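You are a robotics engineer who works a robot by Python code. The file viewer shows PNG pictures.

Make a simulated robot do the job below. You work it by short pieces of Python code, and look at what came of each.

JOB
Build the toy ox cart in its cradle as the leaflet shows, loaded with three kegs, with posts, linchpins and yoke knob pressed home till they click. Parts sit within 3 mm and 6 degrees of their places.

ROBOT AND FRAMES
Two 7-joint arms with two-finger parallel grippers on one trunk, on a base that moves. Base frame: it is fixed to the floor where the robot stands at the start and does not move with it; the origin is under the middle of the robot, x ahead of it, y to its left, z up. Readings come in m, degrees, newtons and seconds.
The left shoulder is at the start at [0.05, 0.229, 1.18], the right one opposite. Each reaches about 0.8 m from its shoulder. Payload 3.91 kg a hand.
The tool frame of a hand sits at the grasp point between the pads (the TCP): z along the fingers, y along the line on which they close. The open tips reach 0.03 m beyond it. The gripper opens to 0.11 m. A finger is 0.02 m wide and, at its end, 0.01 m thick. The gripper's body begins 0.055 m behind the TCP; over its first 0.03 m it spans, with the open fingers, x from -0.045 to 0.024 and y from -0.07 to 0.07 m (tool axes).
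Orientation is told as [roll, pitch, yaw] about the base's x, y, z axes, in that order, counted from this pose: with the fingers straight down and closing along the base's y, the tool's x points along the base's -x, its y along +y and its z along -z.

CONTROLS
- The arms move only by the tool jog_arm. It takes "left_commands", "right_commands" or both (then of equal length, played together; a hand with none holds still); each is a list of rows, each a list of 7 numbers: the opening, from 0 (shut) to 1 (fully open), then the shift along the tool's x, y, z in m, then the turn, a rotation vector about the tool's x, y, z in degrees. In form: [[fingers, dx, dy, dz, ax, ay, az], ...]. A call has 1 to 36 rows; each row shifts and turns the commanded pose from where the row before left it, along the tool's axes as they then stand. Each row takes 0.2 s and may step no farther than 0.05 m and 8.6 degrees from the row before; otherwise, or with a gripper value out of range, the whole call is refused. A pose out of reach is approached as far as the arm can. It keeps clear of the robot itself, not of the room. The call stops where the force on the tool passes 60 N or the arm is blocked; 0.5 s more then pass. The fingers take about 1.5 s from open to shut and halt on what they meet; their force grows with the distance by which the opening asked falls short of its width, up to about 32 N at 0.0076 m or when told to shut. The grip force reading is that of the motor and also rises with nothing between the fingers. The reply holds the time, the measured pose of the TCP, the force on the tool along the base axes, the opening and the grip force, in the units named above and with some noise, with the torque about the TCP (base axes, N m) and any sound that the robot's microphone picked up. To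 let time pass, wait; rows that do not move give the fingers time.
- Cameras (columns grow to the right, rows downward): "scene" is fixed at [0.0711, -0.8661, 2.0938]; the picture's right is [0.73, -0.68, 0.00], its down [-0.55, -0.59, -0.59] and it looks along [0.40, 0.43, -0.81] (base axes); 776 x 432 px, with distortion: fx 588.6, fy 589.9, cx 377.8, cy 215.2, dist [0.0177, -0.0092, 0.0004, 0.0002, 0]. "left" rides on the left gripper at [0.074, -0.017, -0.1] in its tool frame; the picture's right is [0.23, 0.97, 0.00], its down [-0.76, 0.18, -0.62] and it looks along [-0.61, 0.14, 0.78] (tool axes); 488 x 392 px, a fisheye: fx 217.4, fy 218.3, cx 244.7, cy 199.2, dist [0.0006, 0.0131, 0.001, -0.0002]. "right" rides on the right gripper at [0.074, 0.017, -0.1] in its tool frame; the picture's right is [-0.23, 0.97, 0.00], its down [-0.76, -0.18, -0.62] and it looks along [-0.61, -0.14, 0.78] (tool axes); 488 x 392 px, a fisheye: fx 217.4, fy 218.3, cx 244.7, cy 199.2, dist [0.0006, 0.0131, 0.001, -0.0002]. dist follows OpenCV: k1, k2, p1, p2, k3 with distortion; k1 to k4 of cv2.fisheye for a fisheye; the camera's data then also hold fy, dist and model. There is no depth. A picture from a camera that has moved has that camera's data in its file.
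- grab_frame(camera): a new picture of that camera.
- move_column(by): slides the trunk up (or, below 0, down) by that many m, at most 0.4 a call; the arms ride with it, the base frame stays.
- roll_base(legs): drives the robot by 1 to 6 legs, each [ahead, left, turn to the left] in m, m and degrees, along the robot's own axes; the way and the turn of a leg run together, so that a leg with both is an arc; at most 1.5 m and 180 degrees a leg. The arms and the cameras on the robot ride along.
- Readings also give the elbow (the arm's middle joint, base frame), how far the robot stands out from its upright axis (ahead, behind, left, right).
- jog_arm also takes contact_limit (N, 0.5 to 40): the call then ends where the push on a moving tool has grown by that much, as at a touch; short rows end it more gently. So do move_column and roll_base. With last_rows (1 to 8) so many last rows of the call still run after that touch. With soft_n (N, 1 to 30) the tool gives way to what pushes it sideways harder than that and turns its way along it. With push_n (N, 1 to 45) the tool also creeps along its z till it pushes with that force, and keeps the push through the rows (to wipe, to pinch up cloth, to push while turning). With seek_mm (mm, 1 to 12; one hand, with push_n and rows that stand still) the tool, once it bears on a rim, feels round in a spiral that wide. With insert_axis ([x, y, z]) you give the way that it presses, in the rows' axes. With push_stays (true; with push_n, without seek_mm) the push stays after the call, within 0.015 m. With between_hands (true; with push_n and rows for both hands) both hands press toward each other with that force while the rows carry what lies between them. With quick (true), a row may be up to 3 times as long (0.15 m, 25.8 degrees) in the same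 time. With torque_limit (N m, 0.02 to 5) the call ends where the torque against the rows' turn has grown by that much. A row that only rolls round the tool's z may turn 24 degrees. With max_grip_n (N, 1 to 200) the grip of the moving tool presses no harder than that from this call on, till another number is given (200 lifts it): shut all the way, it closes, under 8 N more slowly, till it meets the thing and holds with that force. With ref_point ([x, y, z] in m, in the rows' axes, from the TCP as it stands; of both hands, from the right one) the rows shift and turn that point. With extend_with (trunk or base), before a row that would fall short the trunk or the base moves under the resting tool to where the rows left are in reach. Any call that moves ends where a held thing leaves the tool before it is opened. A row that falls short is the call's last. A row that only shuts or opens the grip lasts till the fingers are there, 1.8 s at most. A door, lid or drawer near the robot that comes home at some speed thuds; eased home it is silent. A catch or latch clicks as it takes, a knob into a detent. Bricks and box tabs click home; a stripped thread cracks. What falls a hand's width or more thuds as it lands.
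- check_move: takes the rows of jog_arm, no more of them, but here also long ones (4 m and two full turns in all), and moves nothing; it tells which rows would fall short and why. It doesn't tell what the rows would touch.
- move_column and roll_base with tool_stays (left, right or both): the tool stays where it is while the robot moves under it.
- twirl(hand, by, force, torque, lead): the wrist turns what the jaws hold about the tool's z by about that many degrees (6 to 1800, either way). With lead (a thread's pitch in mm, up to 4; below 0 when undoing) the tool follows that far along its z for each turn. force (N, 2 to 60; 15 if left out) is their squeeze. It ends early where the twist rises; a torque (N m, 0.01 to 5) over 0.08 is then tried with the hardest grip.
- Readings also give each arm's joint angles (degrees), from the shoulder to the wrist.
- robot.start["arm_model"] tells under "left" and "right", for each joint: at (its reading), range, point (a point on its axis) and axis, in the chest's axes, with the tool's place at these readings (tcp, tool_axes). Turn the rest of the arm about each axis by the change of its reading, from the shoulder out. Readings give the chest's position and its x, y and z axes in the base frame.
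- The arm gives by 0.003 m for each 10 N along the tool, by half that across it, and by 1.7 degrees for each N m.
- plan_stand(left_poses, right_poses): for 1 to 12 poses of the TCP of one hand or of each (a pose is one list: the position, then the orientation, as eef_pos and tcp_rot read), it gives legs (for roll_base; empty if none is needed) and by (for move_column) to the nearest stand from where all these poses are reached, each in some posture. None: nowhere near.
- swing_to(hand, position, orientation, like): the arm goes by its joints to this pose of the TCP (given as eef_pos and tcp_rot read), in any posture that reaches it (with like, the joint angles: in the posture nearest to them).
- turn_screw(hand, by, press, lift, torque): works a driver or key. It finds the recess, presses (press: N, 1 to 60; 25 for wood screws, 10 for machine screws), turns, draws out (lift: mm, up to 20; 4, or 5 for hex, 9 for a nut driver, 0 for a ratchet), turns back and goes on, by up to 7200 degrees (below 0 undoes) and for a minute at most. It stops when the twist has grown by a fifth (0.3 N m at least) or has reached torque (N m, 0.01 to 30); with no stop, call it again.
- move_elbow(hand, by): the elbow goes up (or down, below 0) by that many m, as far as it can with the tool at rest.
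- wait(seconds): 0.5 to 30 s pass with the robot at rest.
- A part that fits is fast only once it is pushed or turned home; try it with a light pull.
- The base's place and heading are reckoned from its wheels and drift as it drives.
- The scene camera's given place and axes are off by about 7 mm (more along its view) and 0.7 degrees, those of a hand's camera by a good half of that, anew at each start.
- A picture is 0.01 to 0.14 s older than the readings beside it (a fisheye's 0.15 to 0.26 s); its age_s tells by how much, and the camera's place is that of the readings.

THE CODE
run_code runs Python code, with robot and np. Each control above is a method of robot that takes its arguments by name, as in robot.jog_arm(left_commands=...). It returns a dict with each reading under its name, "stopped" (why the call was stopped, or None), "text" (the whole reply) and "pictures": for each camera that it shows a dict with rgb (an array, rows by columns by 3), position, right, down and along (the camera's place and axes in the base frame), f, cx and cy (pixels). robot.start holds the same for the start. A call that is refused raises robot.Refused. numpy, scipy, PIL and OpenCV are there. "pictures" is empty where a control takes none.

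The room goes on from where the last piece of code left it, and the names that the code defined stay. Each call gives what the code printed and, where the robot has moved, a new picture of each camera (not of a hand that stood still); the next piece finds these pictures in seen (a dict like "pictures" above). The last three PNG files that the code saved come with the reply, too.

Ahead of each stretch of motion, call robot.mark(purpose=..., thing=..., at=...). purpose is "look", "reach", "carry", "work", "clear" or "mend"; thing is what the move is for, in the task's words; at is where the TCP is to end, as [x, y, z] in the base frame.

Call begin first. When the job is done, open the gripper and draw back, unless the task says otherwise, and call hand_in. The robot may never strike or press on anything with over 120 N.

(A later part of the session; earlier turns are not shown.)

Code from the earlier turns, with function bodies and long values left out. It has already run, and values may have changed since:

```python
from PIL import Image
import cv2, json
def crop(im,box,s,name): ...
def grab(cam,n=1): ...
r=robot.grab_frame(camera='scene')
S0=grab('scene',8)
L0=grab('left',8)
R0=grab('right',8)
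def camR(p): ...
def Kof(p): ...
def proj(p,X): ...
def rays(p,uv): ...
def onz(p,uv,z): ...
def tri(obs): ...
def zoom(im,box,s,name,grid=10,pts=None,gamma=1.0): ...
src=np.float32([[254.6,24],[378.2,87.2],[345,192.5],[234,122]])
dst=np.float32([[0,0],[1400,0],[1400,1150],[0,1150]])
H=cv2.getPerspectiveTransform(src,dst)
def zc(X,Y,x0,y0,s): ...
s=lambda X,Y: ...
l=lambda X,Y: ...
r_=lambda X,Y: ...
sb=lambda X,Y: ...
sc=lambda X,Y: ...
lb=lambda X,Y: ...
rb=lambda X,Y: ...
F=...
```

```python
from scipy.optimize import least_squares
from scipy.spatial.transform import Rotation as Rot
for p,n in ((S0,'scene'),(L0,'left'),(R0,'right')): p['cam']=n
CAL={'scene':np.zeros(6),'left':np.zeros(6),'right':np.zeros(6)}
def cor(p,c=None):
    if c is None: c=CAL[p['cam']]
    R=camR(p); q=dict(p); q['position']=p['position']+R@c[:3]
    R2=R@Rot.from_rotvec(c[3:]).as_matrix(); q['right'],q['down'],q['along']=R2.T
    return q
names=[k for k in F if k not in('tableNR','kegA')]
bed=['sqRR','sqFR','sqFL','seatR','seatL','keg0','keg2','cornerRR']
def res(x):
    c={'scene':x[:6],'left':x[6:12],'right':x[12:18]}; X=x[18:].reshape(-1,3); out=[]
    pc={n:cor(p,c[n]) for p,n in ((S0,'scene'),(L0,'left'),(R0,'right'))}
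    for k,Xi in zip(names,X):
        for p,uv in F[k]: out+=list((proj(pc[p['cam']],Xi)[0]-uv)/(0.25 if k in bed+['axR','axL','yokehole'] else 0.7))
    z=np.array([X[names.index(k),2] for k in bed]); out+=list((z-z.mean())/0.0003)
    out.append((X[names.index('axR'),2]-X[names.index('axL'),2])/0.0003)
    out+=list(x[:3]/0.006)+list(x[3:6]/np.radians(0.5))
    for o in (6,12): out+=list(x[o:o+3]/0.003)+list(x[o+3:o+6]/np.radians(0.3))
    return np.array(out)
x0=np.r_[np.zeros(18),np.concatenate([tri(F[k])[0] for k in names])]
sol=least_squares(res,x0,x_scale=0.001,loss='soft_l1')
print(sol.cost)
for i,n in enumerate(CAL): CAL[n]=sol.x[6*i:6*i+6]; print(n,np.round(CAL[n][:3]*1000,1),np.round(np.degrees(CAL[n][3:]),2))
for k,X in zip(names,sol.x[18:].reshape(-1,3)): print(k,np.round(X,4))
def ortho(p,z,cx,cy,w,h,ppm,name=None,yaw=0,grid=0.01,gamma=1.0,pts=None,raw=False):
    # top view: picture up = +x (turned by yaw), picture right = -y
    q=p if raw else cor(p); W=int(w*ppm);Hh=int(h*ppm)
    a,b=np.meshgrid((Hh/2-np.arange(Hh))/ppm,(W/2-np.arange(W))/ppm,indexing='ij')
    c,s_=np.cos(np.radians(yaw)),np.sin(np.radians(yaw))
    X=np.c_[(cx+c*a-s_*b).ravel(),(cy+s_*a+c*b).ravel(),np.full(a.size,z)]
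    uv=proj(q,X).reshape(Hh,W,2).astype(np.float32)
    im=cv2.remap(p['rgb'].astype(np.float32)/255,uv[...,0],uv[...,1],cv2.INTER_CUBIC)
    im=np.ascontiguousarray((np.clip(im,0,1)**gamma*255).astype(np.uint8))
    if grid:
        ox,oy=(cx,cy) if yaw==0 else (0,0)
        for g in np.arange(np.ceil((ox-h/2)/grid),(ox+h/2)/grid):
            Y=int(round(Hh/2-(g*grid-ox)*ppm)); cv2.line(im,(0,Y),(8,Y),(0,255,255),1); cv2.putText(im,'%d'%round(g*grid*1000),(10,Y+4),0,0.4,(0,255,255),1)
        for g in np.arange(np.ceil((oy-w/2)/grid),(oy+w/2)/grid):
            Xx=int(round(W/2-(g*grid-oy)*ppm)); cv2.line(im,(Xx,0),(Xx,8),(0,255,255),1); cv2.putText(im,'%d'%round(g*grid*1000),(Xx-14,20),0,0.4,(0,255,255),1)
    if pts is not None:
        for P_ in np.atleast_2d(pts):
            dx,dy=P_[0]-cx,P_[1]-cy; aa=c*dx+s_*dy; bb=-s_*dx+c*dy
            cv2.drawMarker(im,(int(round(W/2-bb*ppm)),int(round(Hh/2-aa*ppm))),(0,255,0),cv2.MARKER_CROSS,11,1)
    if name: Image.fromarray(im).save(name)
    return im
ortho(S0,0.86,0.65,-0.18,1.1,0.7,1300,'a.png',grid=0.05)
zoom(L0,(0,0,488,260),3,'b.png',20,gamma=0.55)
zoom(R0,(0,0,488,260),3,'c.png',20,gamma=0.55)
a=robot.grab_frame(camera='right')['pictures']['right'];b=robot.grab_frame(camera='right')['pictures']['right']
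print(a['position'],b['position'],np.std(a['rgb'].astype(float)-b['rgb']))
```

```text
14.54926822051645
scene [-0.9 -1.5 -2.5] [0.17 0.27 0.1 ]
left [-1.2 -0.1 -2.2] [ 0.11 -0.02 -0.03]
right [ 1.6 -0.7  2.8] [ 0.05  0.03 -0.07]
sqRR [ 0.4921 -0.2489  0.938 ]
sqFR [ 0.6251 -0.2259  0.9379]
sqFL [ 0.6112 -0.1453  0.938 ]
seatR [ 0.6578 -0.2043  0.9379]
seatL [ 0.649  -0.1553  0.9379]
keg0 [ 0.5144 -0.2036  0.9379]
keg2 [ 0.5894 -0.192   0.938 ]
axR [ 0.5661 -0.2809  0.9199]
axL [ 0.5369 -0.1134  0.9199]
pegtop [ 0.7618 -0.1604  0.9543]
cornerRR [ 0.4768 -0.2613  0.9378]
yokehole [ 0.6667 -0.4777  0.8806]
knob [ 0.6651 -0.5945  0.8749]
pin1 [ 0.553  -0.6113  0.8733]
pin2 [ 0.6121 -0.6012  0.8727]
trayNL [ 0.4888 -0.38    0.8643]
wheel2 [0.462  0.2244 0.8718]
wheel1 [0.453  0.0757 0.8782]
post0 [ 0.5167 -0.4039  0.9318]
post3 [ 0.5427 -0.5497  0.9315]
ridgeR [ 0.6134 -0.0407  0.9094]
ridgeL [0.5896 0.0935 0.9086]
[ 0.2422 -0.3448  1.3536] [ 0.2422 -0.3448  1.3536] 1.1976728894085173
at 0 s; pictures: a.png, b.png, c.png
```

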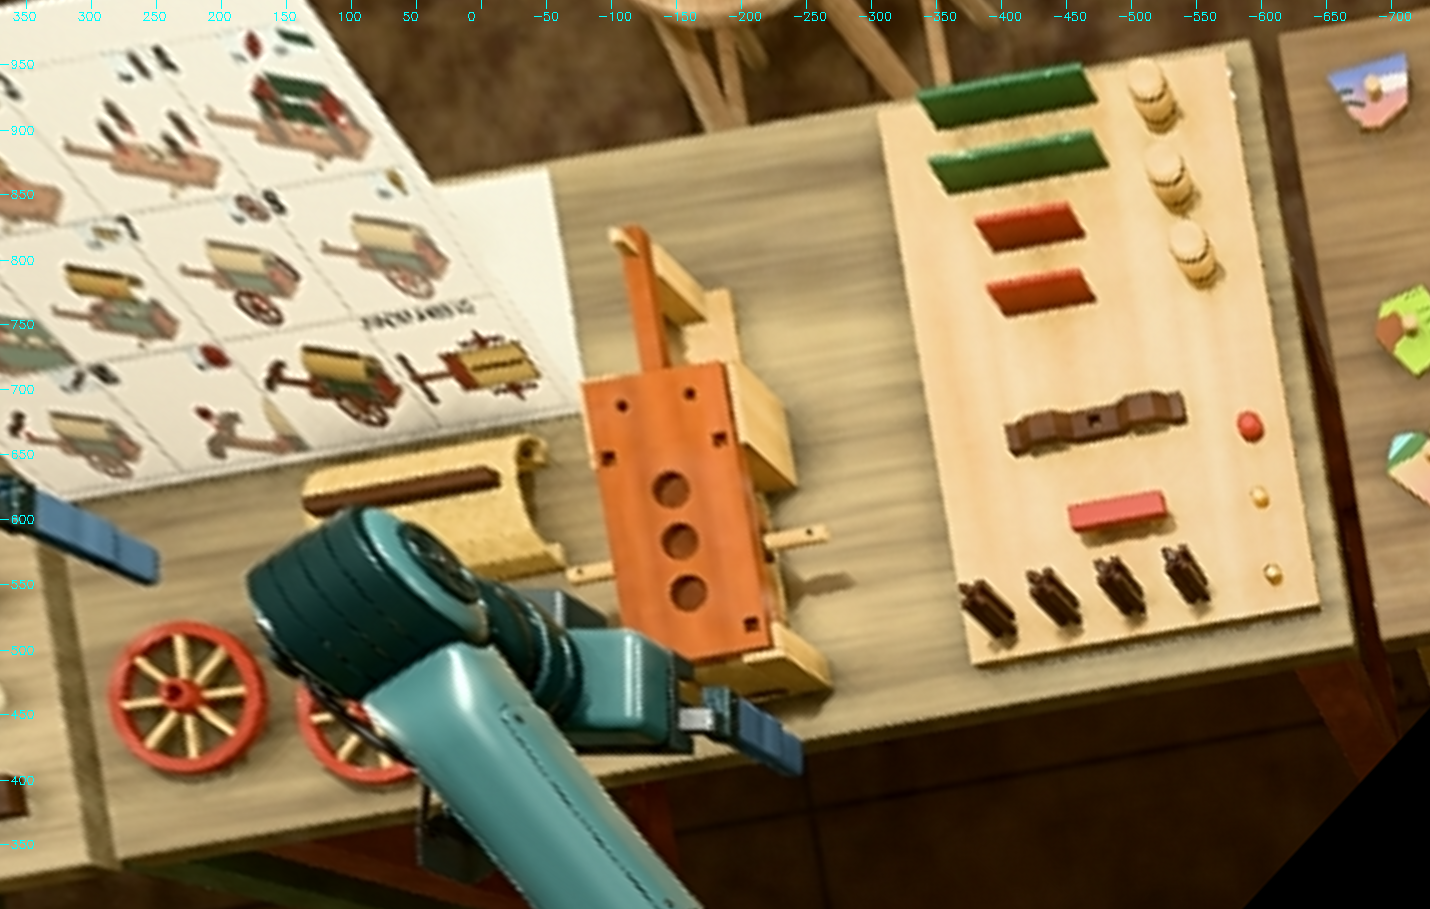

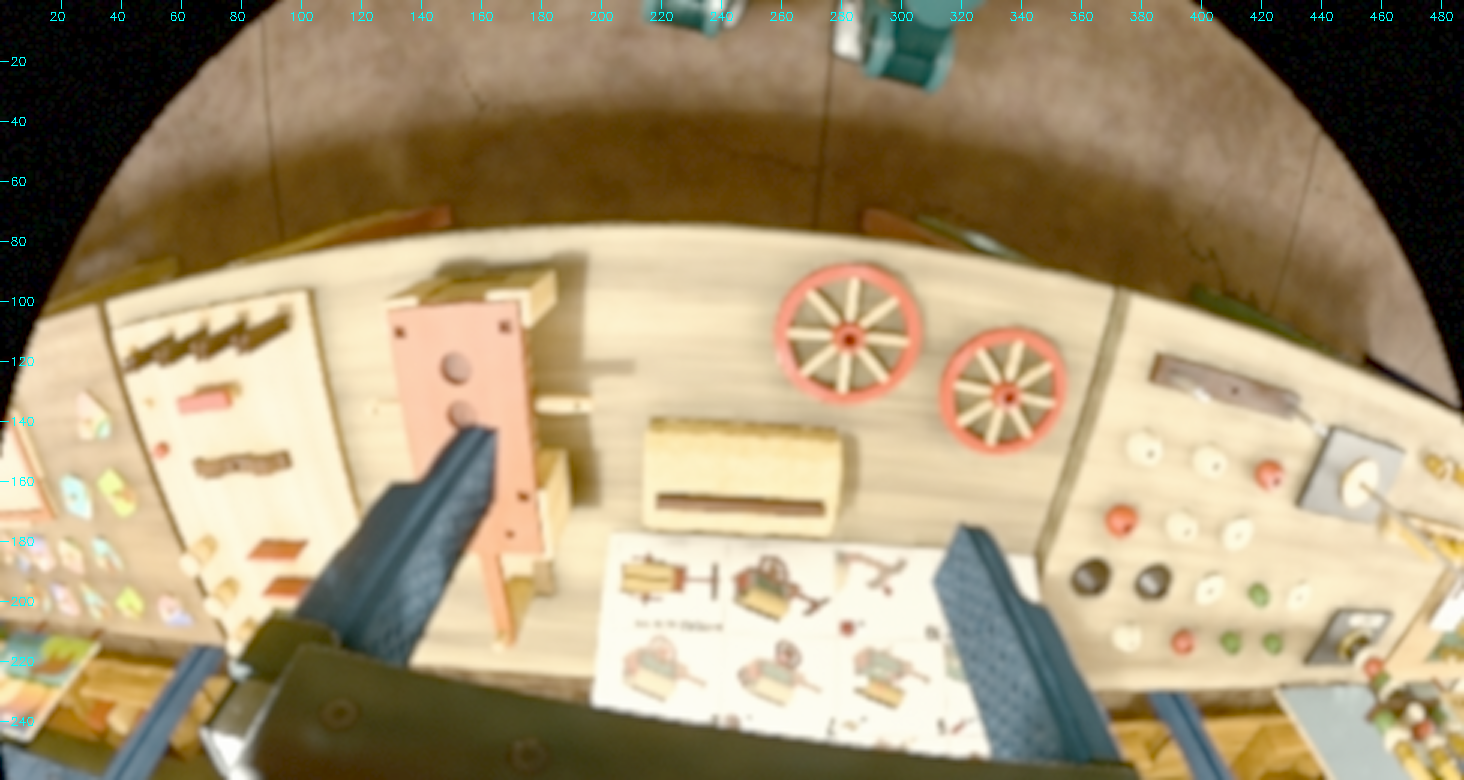

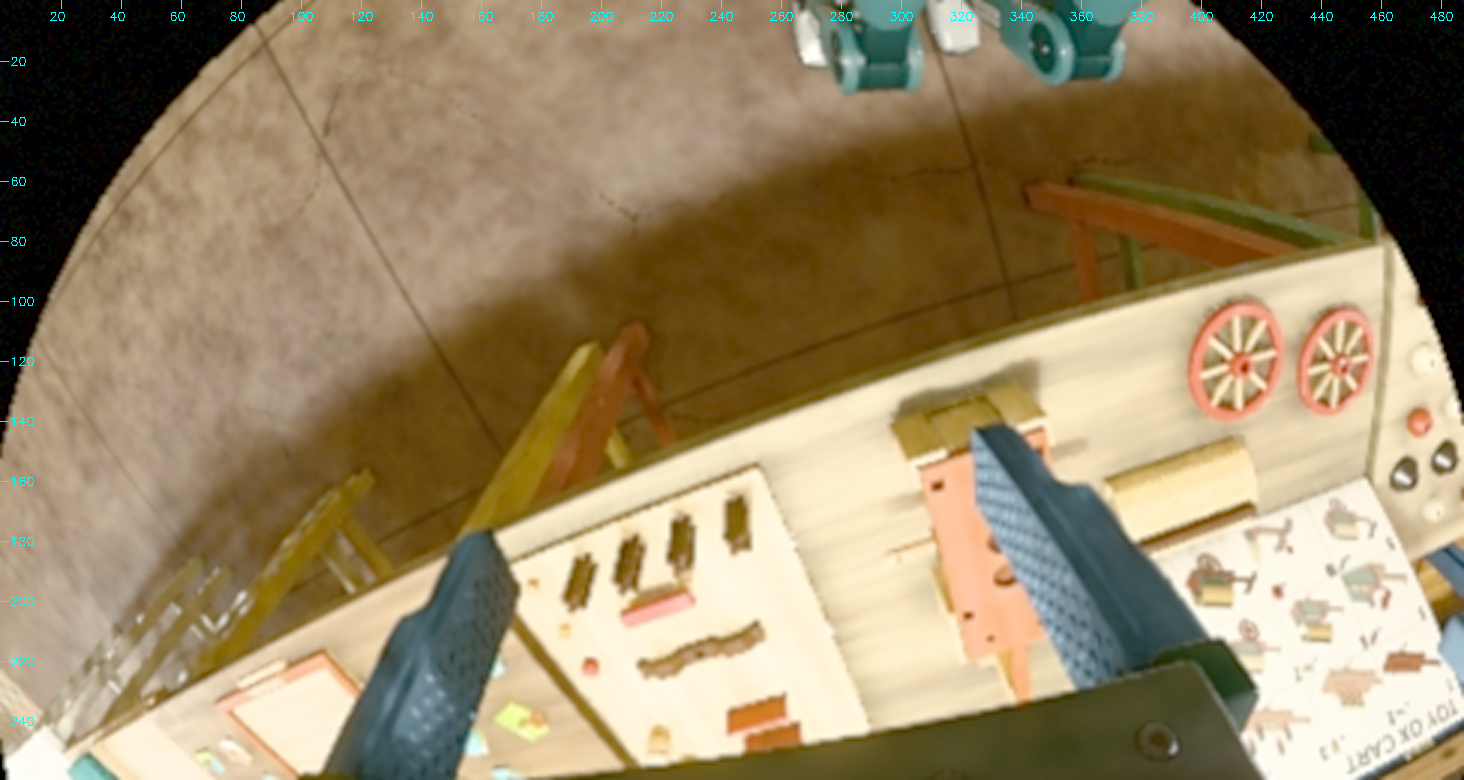

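```python
def tric(obs): return tri([(cor(p),uv) for p,uv in obs])
lb3=lambda X,Y:(L0,zc(X,Y,0,0,3)); rb3=lambda X,Y:(R0,zc(X,Y,0,0,3))
print('pod left',tric([lb3(905,85),rb3(1085,78)]))
print('pod right',tric([lb3(690,30),rb3(875,88)]))
print('leg L',tric([lb3(868,212),rb3(1027,188)]))
print('leg R',tric([lb3(447,210),rb3(640,325)]))
C0=np.array([0.5515,-0.1972]); TH=9.8
def W(u,v,z=None):
    c,s=np.cos(np.radians(TH)),np.sin(np.radians(TH)); p=C0+np.array([c*u-s*v,s*u+c*v])
    return p if z is None else np.r_[p,z]
def UV(P):
    c,s=np.cos(np.radians(TH)),np.sin(np.radians(TH)); d=np.array(P[:2])-C0
    return np.r_[c*d[0]+s*d[1],-s*d[0]+c*d[1],P[2:]]
Sc=cor(S0)
for n,XY,z in [('kegA',(798,455),0.90),('kegB',(843,365),0.90),('kegC',(903,273),0.90),('g1a',(580,151),0.90),('g1b',(790,272),0.90),('g2a',(630,90),0.90),('g2b',(842,207),0.90),('r1a',(517,307),0.90),('r1b',(638,381),0.90),('r2a',(571,241),0.90),('r2b',(692,313),0.90),
   ('g1 foot',(780,314),0.865),('r1 foot',(628,420),0.865),('tableFR',(1066,338),0.857)]:
    X=onz(Sc,sb(*XY)[1],z)[0]; print(n,np.round(X,4),np.round(UV(X),4))
for k,X in zip(names,sol.x[18:].reshape(-1,3)): print(k,np.round(UV(X),4))
zoom(S0,(0,60,330,432),3,'a.png',20,gamma=0.6)
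Rp=[list(W(0.29,-0.39,0.89))+[0,0,TH],list(W(0.28,-0.25,0.89))+[0,0,TH+90],list(W(-0.07,0.04,1.05))+[0,0,TH],list(W(-0.07,-0.41,0.88))+[0,0,TH]]
print(robot.plan_stand(right_poses=Rp)['text'])
Lp=[list(W(-0.02,0.43,0.88))+[0,0,TH],list(W(0.08,0.21,0.91))+[0,0,TH+90],list(W(0,0,1.05))+[0,0,TH]]
print(robot.plan_stand(right_poses=Rp,left_poses=Lp)['text'])
```

```text
pod left (array([0.18283991, 0.1435591 , 0.46002704]), [array([-0.,  0.]), array([ 0., -0.])])
pod right (array([ 0.17697905, -0.14086163,  0.41378122]), [array([-0.2,  0.3]), array([ 0.1, -0.3])])
leg L (array([ 0.38323008,  0.24290362, -0.02211317]), [array([-0.2,  0.3]), array([ 0.1, -0.4])])
leg R (array([ 0.53672595, -0.6185607 , -0.01438815]), [array([-0. ,  0.1]), array([ 0. , -0.1])])
kegA [ 0.7916 -0.5526  0.9   ] [ 0.1761 -0.3911  0.9   ]
kegB [ 0.8468 -0.5352  0.9   ] [ 0.2335 -0.3833  0.9   ]
kegC [ 0.9108 -0.5212  0.9   ] [ 0.2989 -0.3804  0.9   ]
g1a [ 0.8503 -0.3624  0.9   ] [ 0.2664 -0.2136  0.9   ]
g1b [ 0.8704 -0.4829  0.9   ] [ 0.2657 -0.3358  0.9   ]
g2a [ 0.8986 -0.3536  0.9   ] [ 0.3155 -0.2132  0.9   ]
g2b [ 0.9203 -0.4753  0.9   ] [ 0.316  -0.3368  0.9   ]
r1a [ 0.7565 -0.4053  0.9   ] [ 0.1666 -0.2399  0.9   ]
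r1b [ 0.7675 -0.4739  0.9   ] [ 0.1658 -0.3094  0.9   ]
r2a [ 0.8053 -0.3968  0.9   ] [ 0.2161 -0.2399  0.9   ]
r2b [ 0.8165 -0.4659  0.9   ] [ 0.2154 -0.3099  0.9   ]
g1 foot [ 0.8702 -0.4847  0.865 ] [ 0.2651 -0.3376  0.865 ]
r1 foot [ 0.7673 -0.474   0.865 ] [ 0.1655 -0.3095  0.865 ]
tableFR [ 0.9694 -0.5894  0.857 ] [ 0.3451 -0.4576  0.857 ]
sqRR [-0.0673 -0.0408  0.938 ]
sqFR [ 0.0676 -0.0408  0.9379]
sqFL [0.0677 0.0409 0.938 ]
seatR [ 0.1035 -0.025   0.9379]
seatL [0.1032 0.0247 0.9379]
keg0 [-0.0376  0.      0.9379]
keg2 [ 0.0382 -0.0013  0.938 ]
axR [ 1.000e-04 -8.500e-02  9.199e-01]
axL [-1.000e-04  8.510e-02  9.199e-01]
pegtop [2.134e-01 4.000e-04 9.543e-01]
cornerRR [-0.0845 -0.0505  0.9378]
yokehole [ 0.0658 -0.2961  0.8806]
knob [ 0.0443 -0.4108  0.8749]
pin1 [-0.069  -0.4083  0.8733]
pin2 [-0.009  -0.4084  0.8727]
trayNL [-0.093  -0.1695  0.8643]
wheel2 [-0.0165  0.4307  0.8718]
wheel1 [-0.0506  0.2857  0.8782]
post0 [-0.0694 -0.1977  0.9318]
post3 [-0.0687 -0.3459  0.9315]
ridgeR [0.0877 0.1437 0.9094]
ridgeL [0.087  0.28   0.9086]
legs: [[0.225, -0.225, 0.0], [0.0, 0.0, 30.0]]
by: -0.1
legs: [[0.225, -0.225, 0.0], [0.0, 0.0, 30.0]]
by: -0.1
at 0 s; pictures: scene, a.png
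```

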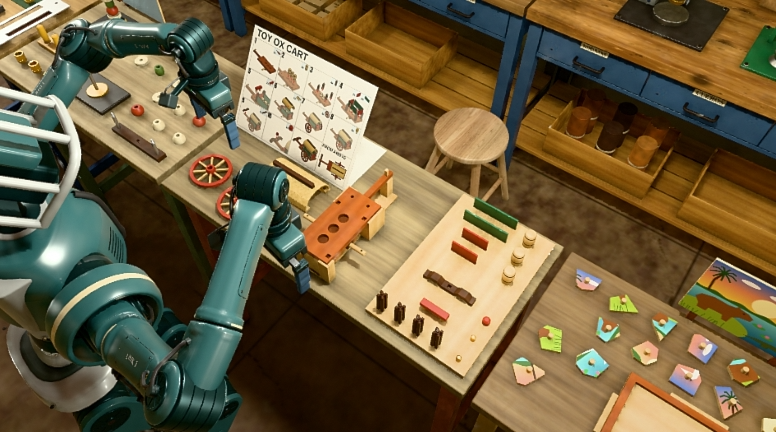

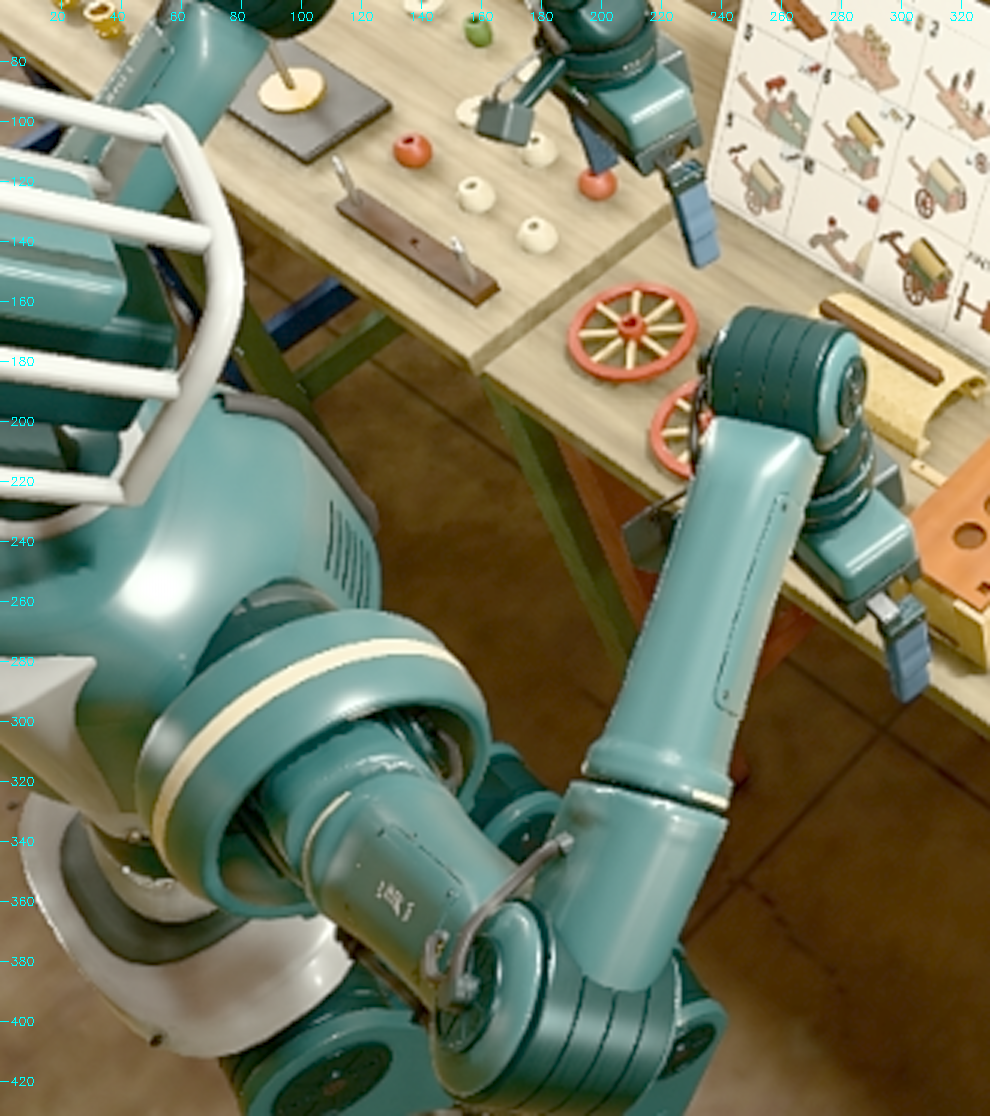

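```python
AM=robot.start['arm_model']
R_0=np.diag([-1.,1,-1])
def rpy2R(rpy): return Rot.from_euler('xyz',rpy,degrees=True).as_matrix()@R_0
def R2rpy(R): return Rot.from_matrix(R@R_0.T).as_euler('xyz',degrees=True)
def rod(a,t):
    K=np.array([[0,-a[2],a[1]],[a[2],0,-a[0]],[-a[1],a[0],0]]); return np.eye(3)+np.sin(t)*K+(1-np.cos(t))*K@K
AMn={h:dict(at=np.array(AM[h]['at']),rg=np.array(AM[h]['range']),pt=np.array(AM[h]['point']),ax=np.array([np.array(a)/np.linalg.norm(a) for a in AM[h]['axis']]),tcp=np.array(AM[h]['tcp']),R=np.array(AM[h]['tool_axes']).T) for h in AM}
def fk(h,q,full=False):
    m=AMn[h]; R=np.eye(3); t=np.zeros(3); P=[];A=[]
    for i in range(7):
        P.append(R@m['pt'][i]+t); A.append(R@m['ax'][i])
        Ri=rod(m['ax'][i],np.radians(q[i]-m['at'][i])); t=t+R@(m['pt'][i]-Ri@m['pt'][i]); R=R@Ri
    p=R@m['tcp']+t; Rt=R@m['R']
    return (p,Rt,np.array(P),np.array(A)) if full else (p,Rt)
def ik(h,p,R,q0,it=60):
    q=np.array(q0,float); rg=AMn[h]['rg']; mid=rg.mean(1); half=(rg[:,1]-rg[:,0])/2
    for k in range(it):
        pc,Rc,P,A=fk(h,q,True)
        e=np.r_[p-pc,0.2*Rot.from_matrix(R@Rc.T).as_rotvec()]
        J=np.r_[np.cross(A,pc-P).T,0.2*A.T]
        Ji=J.T@np.linalg.inv(J@J.T+1e-5*np.eye(6))
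        g=-((q-mid)/half)**7*0.15*(k<it-10)
        dq=Ji@e+(np.eye(7)-Ji@J)@g
        dq*=min(1,0.3/np.abs(dq).max())
        q=np.clip(q+np.degrees(dq),rg[:,0]+1,rg[:,1]-1)
    pc,Rc,P,A=fk(h,q,True)
    return q,np.linalg.norm(p-pc),np.degrees(np.linalg.norm(Rot.from_matrix(R@Rc.T).as_rotvec())),P[3]
def Rz(d): return rod([0,0,1],np.radians(d))
def Ry(d): return rod([0,1,0],np.radians(d))
def Rx(d): return rod([1,0,0],np.radians(d))
def test(stand,h,name,uvz,Rw,zc_):
    u0,v0,hd=stand
    p=Rz(-hd)@(np.array(uvz)-[u0,v0,zc_]); R=Rz(-hd)@Rw
    q0={'right':[10,60,10,90,-40,80,-100],'left':[10,60,-10,90,40,80,100]}[h]
    q,ep,er,el=ik(h,p,R,q0)
    print('%-14s'%name,np.round(q).astype(int),'err %.1f mm %.1f'%(ep*1000,er),'elbow z %.2f'%(el[2]+zc_))
for stand in [(-0.40,-0.06,20),(-0.42,-0.10,30)]:
    print(stand)
    for name,uvz,Rw,zc_ in [('kegC',(0.295,-0.385,0.91),Ry(-15)@R_0,1.13),('kegA',(0.175,-0.385,0.91),R_0,1.13),('keg place',(0,0,0.98),R_0,1.13),
      ('post0',(-0.069,-0.198,0.93),R_0,1.25),('post0 up',(-0.069,-0.198,1.02),R_0,1.25),('post3',(-0.069,-0.346,0.93),R_0,1.25),('post place',(-0.067,-0.04,1.04),R_0,1.25),('post place',(0.067,0.04,1.04),R_0,1.25),
      ('g2+90',(0.316,-0.275,0.91),Rz(90)@R_0,1.12),('g2-90',(0.316,-0.275,0.91),Rz(-90)@R_0,1.12),('g2 up',(0.316,-0.275,0.97),Rz(90)@R_0,1.12),('g place',(0,0.04,1.06),R_0,1.12),('r place',(-0.067,0,1.06),Rz(90)@R_0,1.12),('r place-90',(-0.067,0,1.06),Rz(-90)@R_0,1.12),
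      ('pin',(-0.069,-0.408,0.9),R_0,1.25),('peg',(0.213,0,1.0),Rz(90)@R_0,1.2)]:
        test(stand,'right',name,uvz,Rw,zc_)
```

```text
(-0.4, -0.06, 20)
kegC           [  73   64  -70   65 -103   77 -161] err 0.0 mm 0.0 elbow z 1.09
kegA           [  57   77  -56   88  -97   92 -151] err 0.0 mm 0.0 elbow z 1.09
keg place      [101  31 -95 111 -81  87 -81] err 0.0 mm 0.0 elbow z 1.18
post0          [  30   68  -58  139 -123   88  -94] err 0.0 mm 0.0 elbow z 1.14
post0 up       [  53   72  -62  143 -102   95  -90] err 14.1 mm 2.8 elbow z 1.19
post3          [ -50   55   30  137 -122   91 -136] err 0.0 mm 0.0 elbow z 1.13
post place     [ 90  36 -95 128 -93  86 -68] err 0.0 mm 0.0 elbow z 1.25
post place     [ 90  24 -93  92 -90  87 -92] err 0.0 mm 0.0 elbow z 1.25
g2+90          [  86   40  -86   37  -93   89 -171] err 0.1 mm 81.8 elbow z 1.11
g2-90          [  83   39  -77   37 -100   91  -73] err 0.0 mm 0.0 elbow z 1.10
g2 up          [  93   39  -86   36  -93   95 -171] err 0.1 mm 82.2 elbow z 1.13
g place        [115  22 -97  99 -66  90 -85] err 0.0 mm 0.0 elbow z 1.24
r place        [ 108   28  -83  116  -69   96 -159] err 0.0 mm 0.0 elbow z 1.21
r place-90     [-54 146  79 117 -59  82  14] err 30.3 mm 6.7 elbow z 1.27
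pin            [ -54   47   37  129 -124   87 -153] err 0.0 mm 0.0 elbow z 1.12
peg            [  89   21  -91   59  -90   89 -171] err 0.0 mm 41.3 elbow z 1.20
(-0.42, -0.1, 30)
kegC           [  58   75  -55   70 -105   78 -156] err 0.0 mm 0.0 elbow z 1.09
kegA           [  19   88  -23   92  -92   86 -147] err 0.0 mm 0.0 elbow z 1.12
keg place      [100  38 -94 110 -82  89 -78] err 0.0 mm 0.0 elbow z 1.17
post0          [  19   71  -49  140 -123   87  -88] err 0.0 mm 0.0 elbow z 1.15
post0 up       [-34 120  16 143 -94  58 -79] err 29.4 mm 4.2 elbow z 1.37
post3          [ -53   44   36  140 -126   94 -134] err 0.0 mm 0.0 elbow z 1.11
post place     [ 89  42 -93 128 -93  88 -64] err 0.0 mm 0.0 elbow z 1.24
post place     [ 89  31 -92  91 -91  88 -90] err 0.0 mm 0.0 elbow z 1.24
g2+90          [  85   52  -85   45  -93   89 -171] err 0.1 mm 76.1 elbow z 1.11
g2-90          [  80   52  -73   45 -101   92  -68] err 0.0 mm 0.0 elbow z 1.09
g2 up          [  93   52  -86   45  -93   96 -171] err 0.1 mm 76.4 elbow z 1.13
g place        [115  29 -98  98 -68  91 -82] err 0.0 mm 0.0 elbow z 1.24
r place        [ 110   34  -87  115  -69   96 -157] err 0.0 mm 0.0 elbow z 1.21
r place-90     [-51 146  72 115 -58  81  16] err 10.5 mm 2.5 elbow z 1.28
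pin            [ -57   35   43  132 -127   90 -152] err 0.0 mm 0.0 elbow z 1.10
peg            [  89   30  -91   60  -90   89 -171] err 0.0 mm 38.5 elbow z 1.20
at 0 s; pictures: none, as the robot has not moved
```

```python
tgt=W(-0.40,-0.05); d=Rz(-TH/2)[:2,:2]@(tgt-np.array([-0.0002,0.0015]))
print(tgt,d)
robot.mark(purpose='reach',thing='kegs (stand square at the table)',at=list(np.round(W(-0.085,-0.41,1.25),3)))
r=robot.roll_base(legs=[[float(d[0]),float(d[1]),TH]])
print(r['text'])
LAST=r
def grab(cam,n=4):
    fr=[robot.grab_frame(camera=cam) for i in range(n)]
    ps=[f['pictures'][cam] for f in fr]
    p=dict(ps[-1])
    p['rgb']=np.clip(np.mean([q['rgb'].astype(float) for q in ps],0)+0.5,0,255).astype(np.uint8)
    p['spread']=np.ptp([q['position'] for q in ps],axis=0); p['cam']=cam
    return p
```

```text
[ 0.16584732 -0.31455419] [ 0.13844408 -0.32908236]
time: 3.6
left_eef_pos: [0.5886, -0.2691, 1.2623]
left_tcp_rot: [0.0, 0.0, 10.1]
left_ft_force: [0.7, 0.5, 0.1]
left_ft_torque: [0.01, -0.02, -0.02]
left_gripper_width: 0.11
left_finger_force: 0.0
left_joint angles: [122.3, 6.0, -83.3, 71.1, -61.5, 108.5, -108.2]
left_elbow: [0.4402, -0.0299, 1.3506]
right_eef_pos: [0.5492, -0.6226, 1.2519]
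right_tcp_rot: [0.1, 0.0, 10.2]
right_ft_force: [-0.3, -0.1, -0.7]
right_ft_torque: [-0.03, 0.02, 0.01]
right_gripper_width: 0.1102
right_finger_force: 0.1
right_joint angles: [-1.5, 117.5, 34.4, 106.7, -52.1, 109.0, -147.8]
right_elbow: [0.331, -0.8009, 1.332]
trunk travel left (down, up): [-0.4, 0.103]
robot x, y, heading: [0.178, -0.3221, 10.5]
stands out: [0.461, 0.295, 0.305, 0.571]
chest position: [0.1765, -0.3225, 1.1804]
chest axes: [[0.9845, 0.1756, 0.0004], [-0.1756, 0.9845, -0.0003], [-0.0004, 0.0003, 1.0]]
at 4 s; pictures: scene, right, left
```

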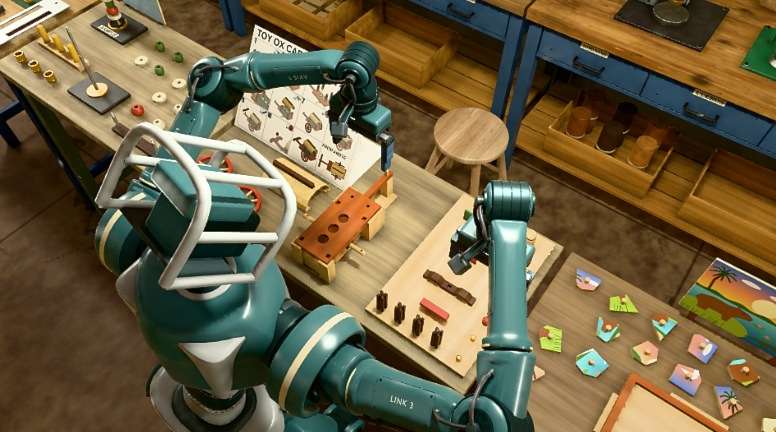

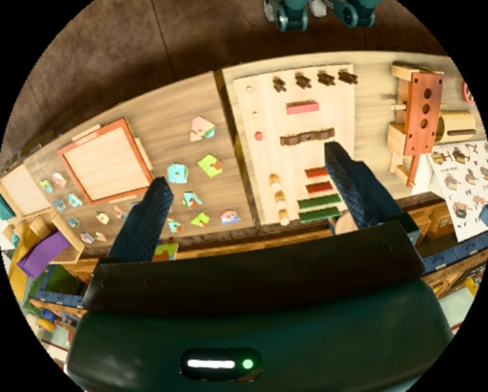

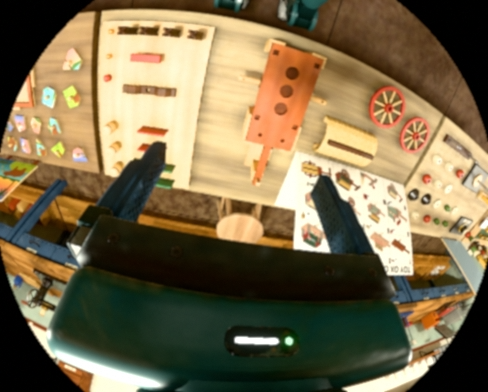

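```python
S1=grab('scene',6); L1=grab('left',6); R1=grab('right',6)
for p in (S1,L1,R1): print(p['position'],p['along'],p['spread'])
FEAT={'sqRR':(-0.0675,-0.041,0.938),'sqRL':(-0.0675,0.041,0.938),'sqFR':(0.0675,-0.041,0.938),'sqFL':(0.0675,0.041,0.938),'seatR':(0.1035,-0.025,0.938),'seatL':(0.1035,0.025,0.938),
'keg0':(-0.038,0,0.938),'keg1':(0,0,0.938),'keg2':(0.038,0,0.938),'axR':(0,-0.085,0.92),'axL':(0,0.085,0.92),'pegtop':(0.2134,0,0.9543),'yokehole':(0.0658,-0.2961,0.8806),'knob':(0.0443,-0.4108,0.8749),'pin1':(-0.069,-0.4083,0.8733),'pin2':(-0.009,-0.4084,0.8727)}
FP=np.array([W(*v) for v in FEAT.values()])
zoom(L1,(230,30,340,195),7,'a.png',10,pts=proj(cor(L1),FP))
zoom(R1,(225,55,455,230),6,'b.png',10,pts=proj(cor(R1),FP))
zoom(L1,(95,15,225,195),6,'c.png',10,pts=proj(cor(L1),FP))
```

```text
[ 0.0711 -0.8661  2.0938] [ 0.4017  0.4336 -0.8066] [0. 0. 0.]
[ 0.5197 -0.2989  1.3641] [ 0.5737  0.2458 -0.7814] [0. 0. 0.]
[ 0.4751 -0.6202  1.353 ] [ 0.623  -0.0312 -0.7816] [0. 0. 0.]
at 4 s; pictures: a.png, b.png, c.png
```

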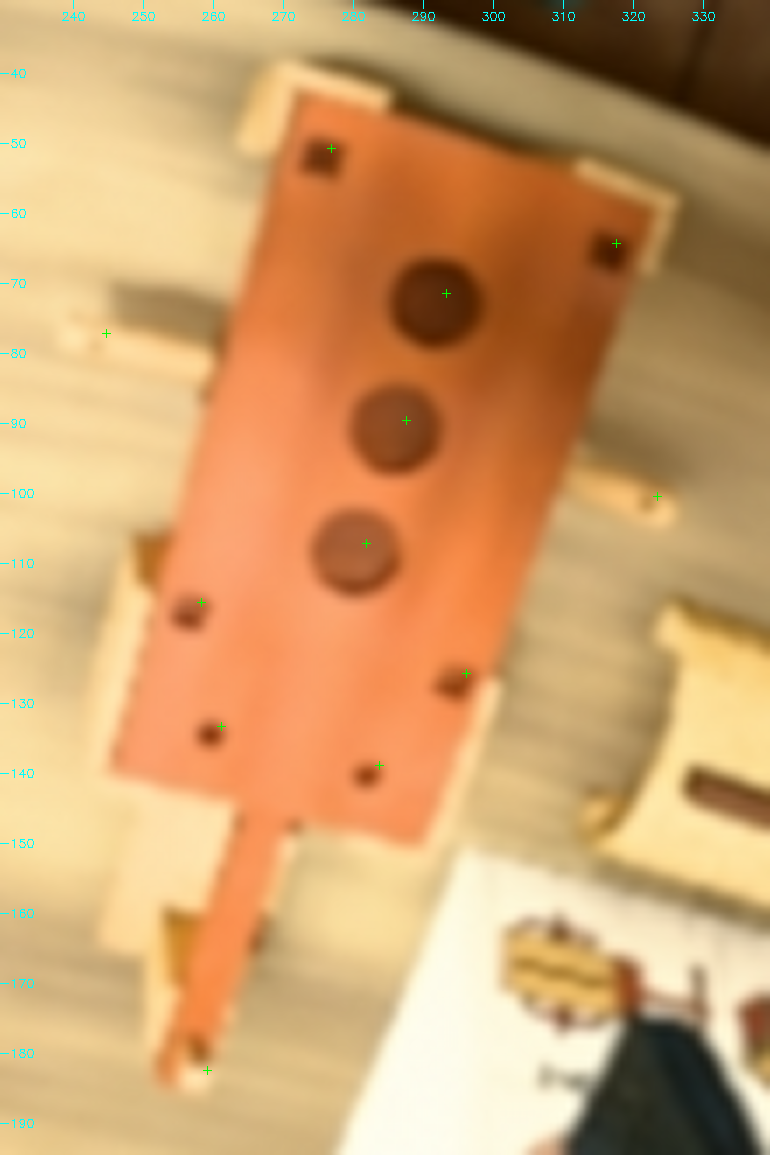

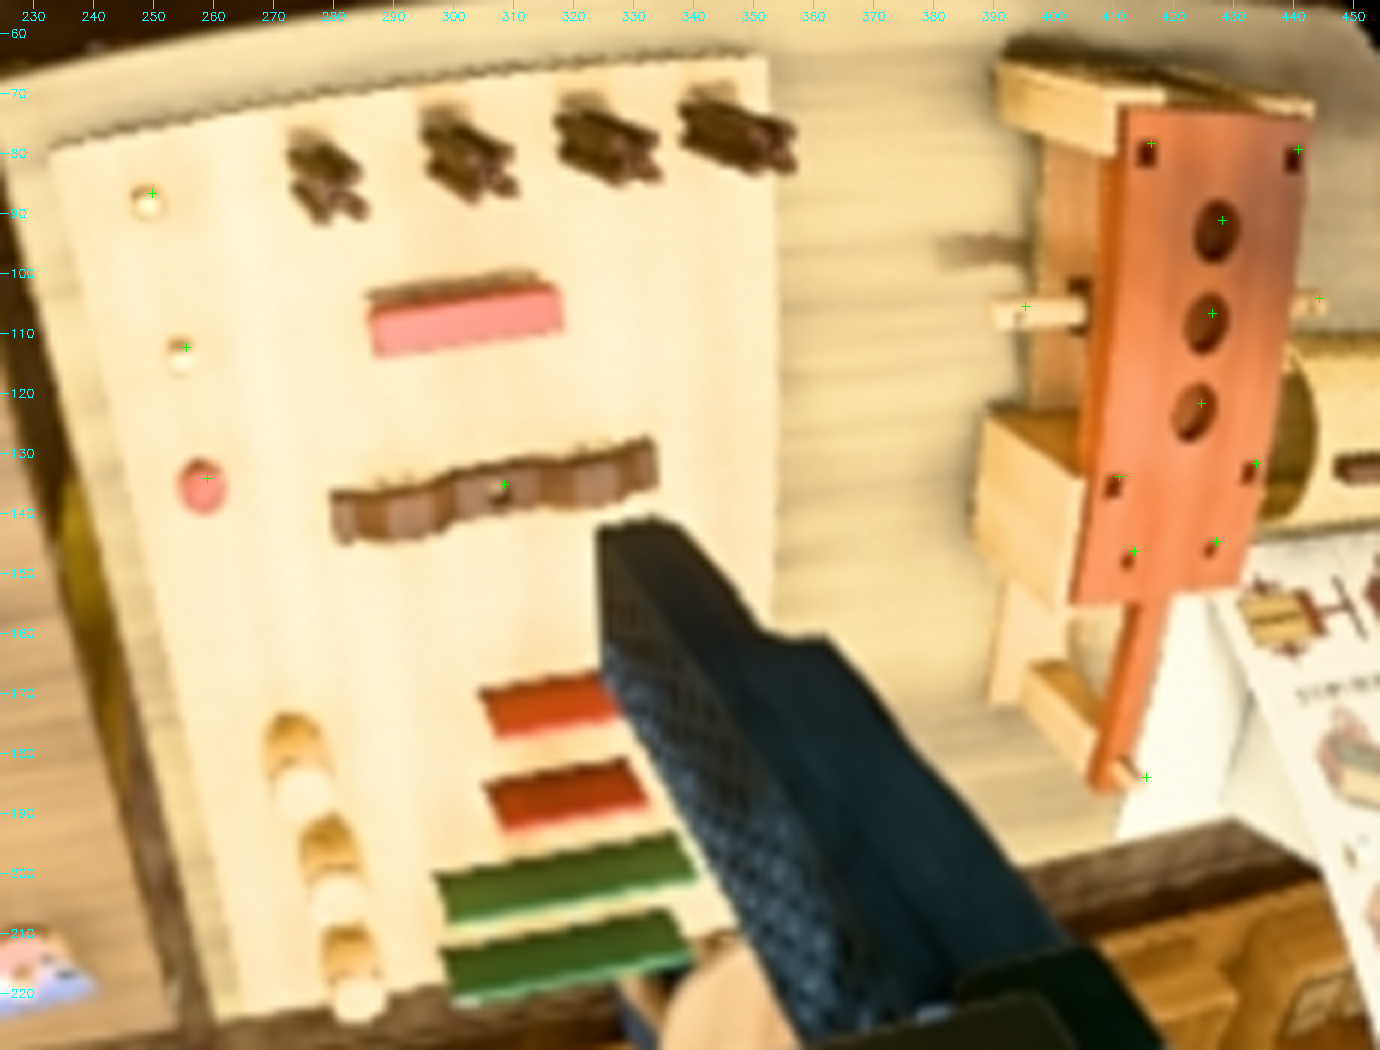

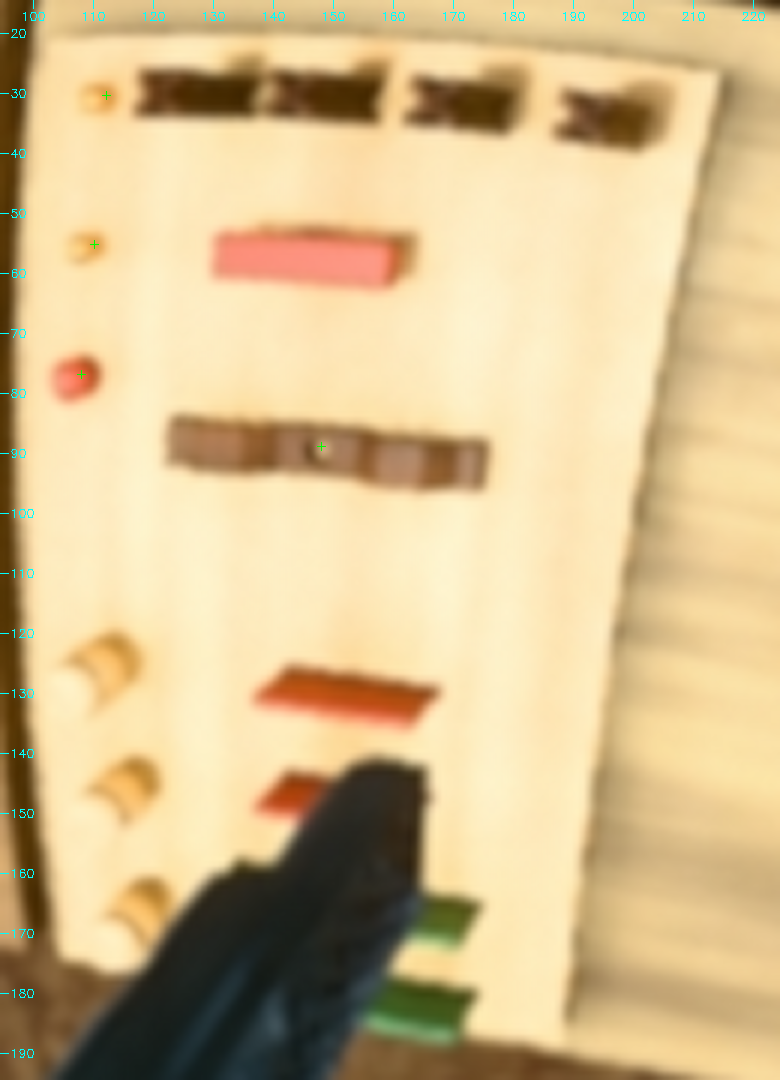

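```python
def pose(r,h): return np.array(r[h+'_eef_pos']),rpy2R(r[h+'_tcp_rot'])
MNT={}
for h,p,rr in (('left',L0,robot.start),('right',R0,robot.start),('left',L1,LAST),('right',R1,LAST)):
    t,R=pose(rr,h); print(h,np.round(R.T@(p['position']-t),4),np.round((R.T@camR(p)).T,4).tolist())
    MNT.setdefault(h,[]).append((R.T@(p['position']-t),R.T@camR(p)))
print(LAST['right_eef_pos'],LAST['right_tcp_rot'])
def fingerpts(w): return np.array([[x,sg*(w/2+dy),0.03] for sg in (1,-1) for x in (0.01,-0.01) for dy in (0,0.01)])
ims=[]
for h,p in (('left',L1),('right',R1)):
    t,R=pose(LAST,h); uv=proj(p,t+fingerpts(0.11)@R.T); print(np.round(uv,1))
    c=uv[:4].mean(0); c2=uv[4:].mean(0)
    ims.append(np.hstack([zoom(p,(int(k[0])-30,int(k[1])-25,int(k[0])+30,int(k[1])+35),10,None,10,pts=uv,gamma=0.5) for k in (c2,c)]))
Image.fromarray(np.vstack(ims)).save('a.png')
```

```text
left [ 0.0726 -0.0165 -0.1024] [[0.2281, 0.9736, 0.0012], [-0.761, 0.179, -0.6236], [-0.6074, 0.1413, 0.7818]]
right [ 0.0731  0.0178 -0.1025] [[-0.227, 0.9739, -0.0015], [-0.7626, -0.1787, -0.6217], [-0.6057, -0.1399, 0.7833]]
left [ 0.0731 -0.0173 -0.1018] [[0.2277, 0.9737, 0.0009], [-0.7607, 0.1785, -0.6241], [-0.6079, 0.1414, 0.7813]]
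right [ 0.0725  0.0157 -0.1011] [[-0.2267, 0.974, 0.0011], [-0.7612, -0.1765, -0.6241], [-0.6076, -0.1423, 0.7814]]
[0.5492, -0.6226, 1.2519] [0.1, 0.0, 10.2]
[[321.4 169.8]
 [332.7 172.9]
 [311.  191.2]
 [322.  193.6]
 [168.7 137.8]
 [155.  135.7]
 [167.4 163.1]
 [154.5 160.9]]
[[323.6 137.3]
 [337.3 135.2]
 [324.7 162.8]
 [337.5 160.6]
 [169.6 169.1]
 [158.1 172.1]
 [179.9 190.7]
 [168.8 193.1]]
at 4 s; pictures: a.png
```

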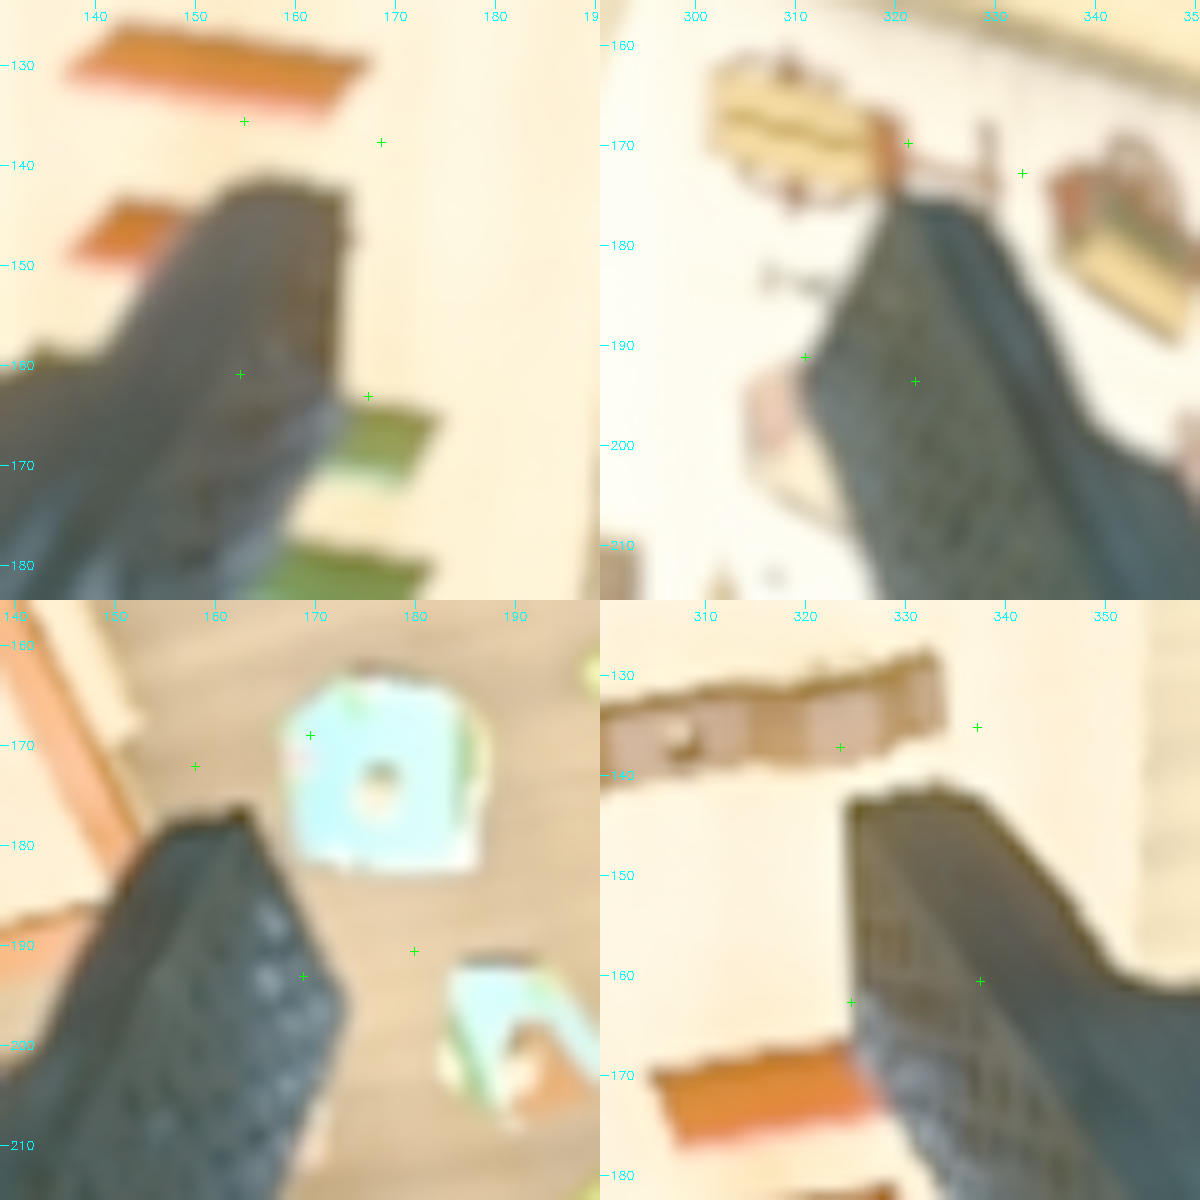

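```python
for i in range(3):
    r=robot.wait(seconds=0.5)
    p=grab('right',1); q=grab('left',1)
    print(r['time'],r['right_eef_pos'],r['right_tcp_rot'],p['position'],p['along'],'|',r['left_eef_pos'],q['position'],r['chest position'],r['right_joint angles'])
    cp=np.array(r['chest position']); cR=np.array(r['chest axes']).T
    t,R=fk('right',r['right_joint angles']); print('   fk',np.round(cp+cR@t,4),np.round(R2rpy(cR@R),2))
print(r['text'])
LAST=r
```

```text
4.2 [0.5497, -0.6231, 1.2517] [0.1, 0.0, 10.2] [ 0.4756 -0.6207  1.3527] [ 0.6228 -0.0311 -0.7817] | [0.5891, -0.2695, 1.2621] [ 0.5202 -0.2993  1.364 ] [0.1769, -0.323, 1.1804] [-1.5, 117.5, 34.4, 106.7, -52.1, 109.0, -147.8]
   fk [ 0.5511 -0.6245  1.2527] [ 0.08 -0.02 10.22]
4.7 [0.5501, -0.6244, 1.2524] [0.1, 0.0, 10.2] [ 0.4749 -0.6193  1.3517] [ 0.6222 -0.0314 -0.7822] | [0.5889, -0.2692, 1.262] [ 0.5204 -0.2982  1.3638] [0.177, -0.323, 1.1804] [-1.5, 117.5, 34.4, 106.7, -52.1, 109.0, -147.8]
   fk [ 0.5512 -0.6245  1.2527] [ 0.08 -0.02 10.22]
5.2 [0.5501, -0.6244, 1.2524] [0.1, 0.0, 10.2] [ 0.4749 -0.6193  1.3517] [ 0.6222 -0.0314 -0.7823] | [0.5888, -0.2692, 1.262] [ 0.5204 -0.2982  1.3638] [0.177, -0.323, 1.1804] [-1.5, 117.5, 34.4, 106.7, -52.1, 109.0, -147.8]
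   fk [ 0.5512 -0.6245  1.2527] [ 0.08 -0.02 10.22]
time: 5.2
left_eef_pos: [0.5888, -0.2692, 1.262]
left_tcp_rot: [0.0, 0.0, 10.1]
left_ft_force: [0.4, -0.3, -0.1]
left_mean force: [0.25, 0.23, 0.3]
left_ft_torque: [-0.02, 0.0, 0.0]
left_gripper_width: 0.11
left_finger_force: 0.1
left_joint angles: [122.2, 6.0, -83.3, 71.1, -61.5, 108.5, -108.2]
left_elbow: [0.4402, -0.0299, 1.3506]
right_eef_pos: [0.5501, -0.6244, 1.2524]
right_tcp_rot: [0.1, 0.0, 10.2]
right_ft_force: [0.5, 0.0, 0.3]
right_mean force: [0.38, -0.22, -0.07]
right_ft_torque: [0.0, -0.03, 0.01]
right_gripper_width: 0.1102
right_finger_force: 0.0
right_joint angles: [-1.5, 117.5, 34.4, 106.7, -52.1, 109.0, -147.8]
right_elbow: [0.331, -0.8009, 1.332]
trunk travel left (down, up): [-0.4, 0.103]
robot x, y, heading: [0.1782, -0.3223, 10.5]
stands out: [0.461, 0.295, 0.305, 0.571]
chest position: [0.177, -0.323, 1.1804]
chest axes: [[0.9845, 0.1757, 0.0], [-0.1757, 0.9845, 0.0], [0.0, 0.0, 1.0]]
at 5 s; pictures: scene
```

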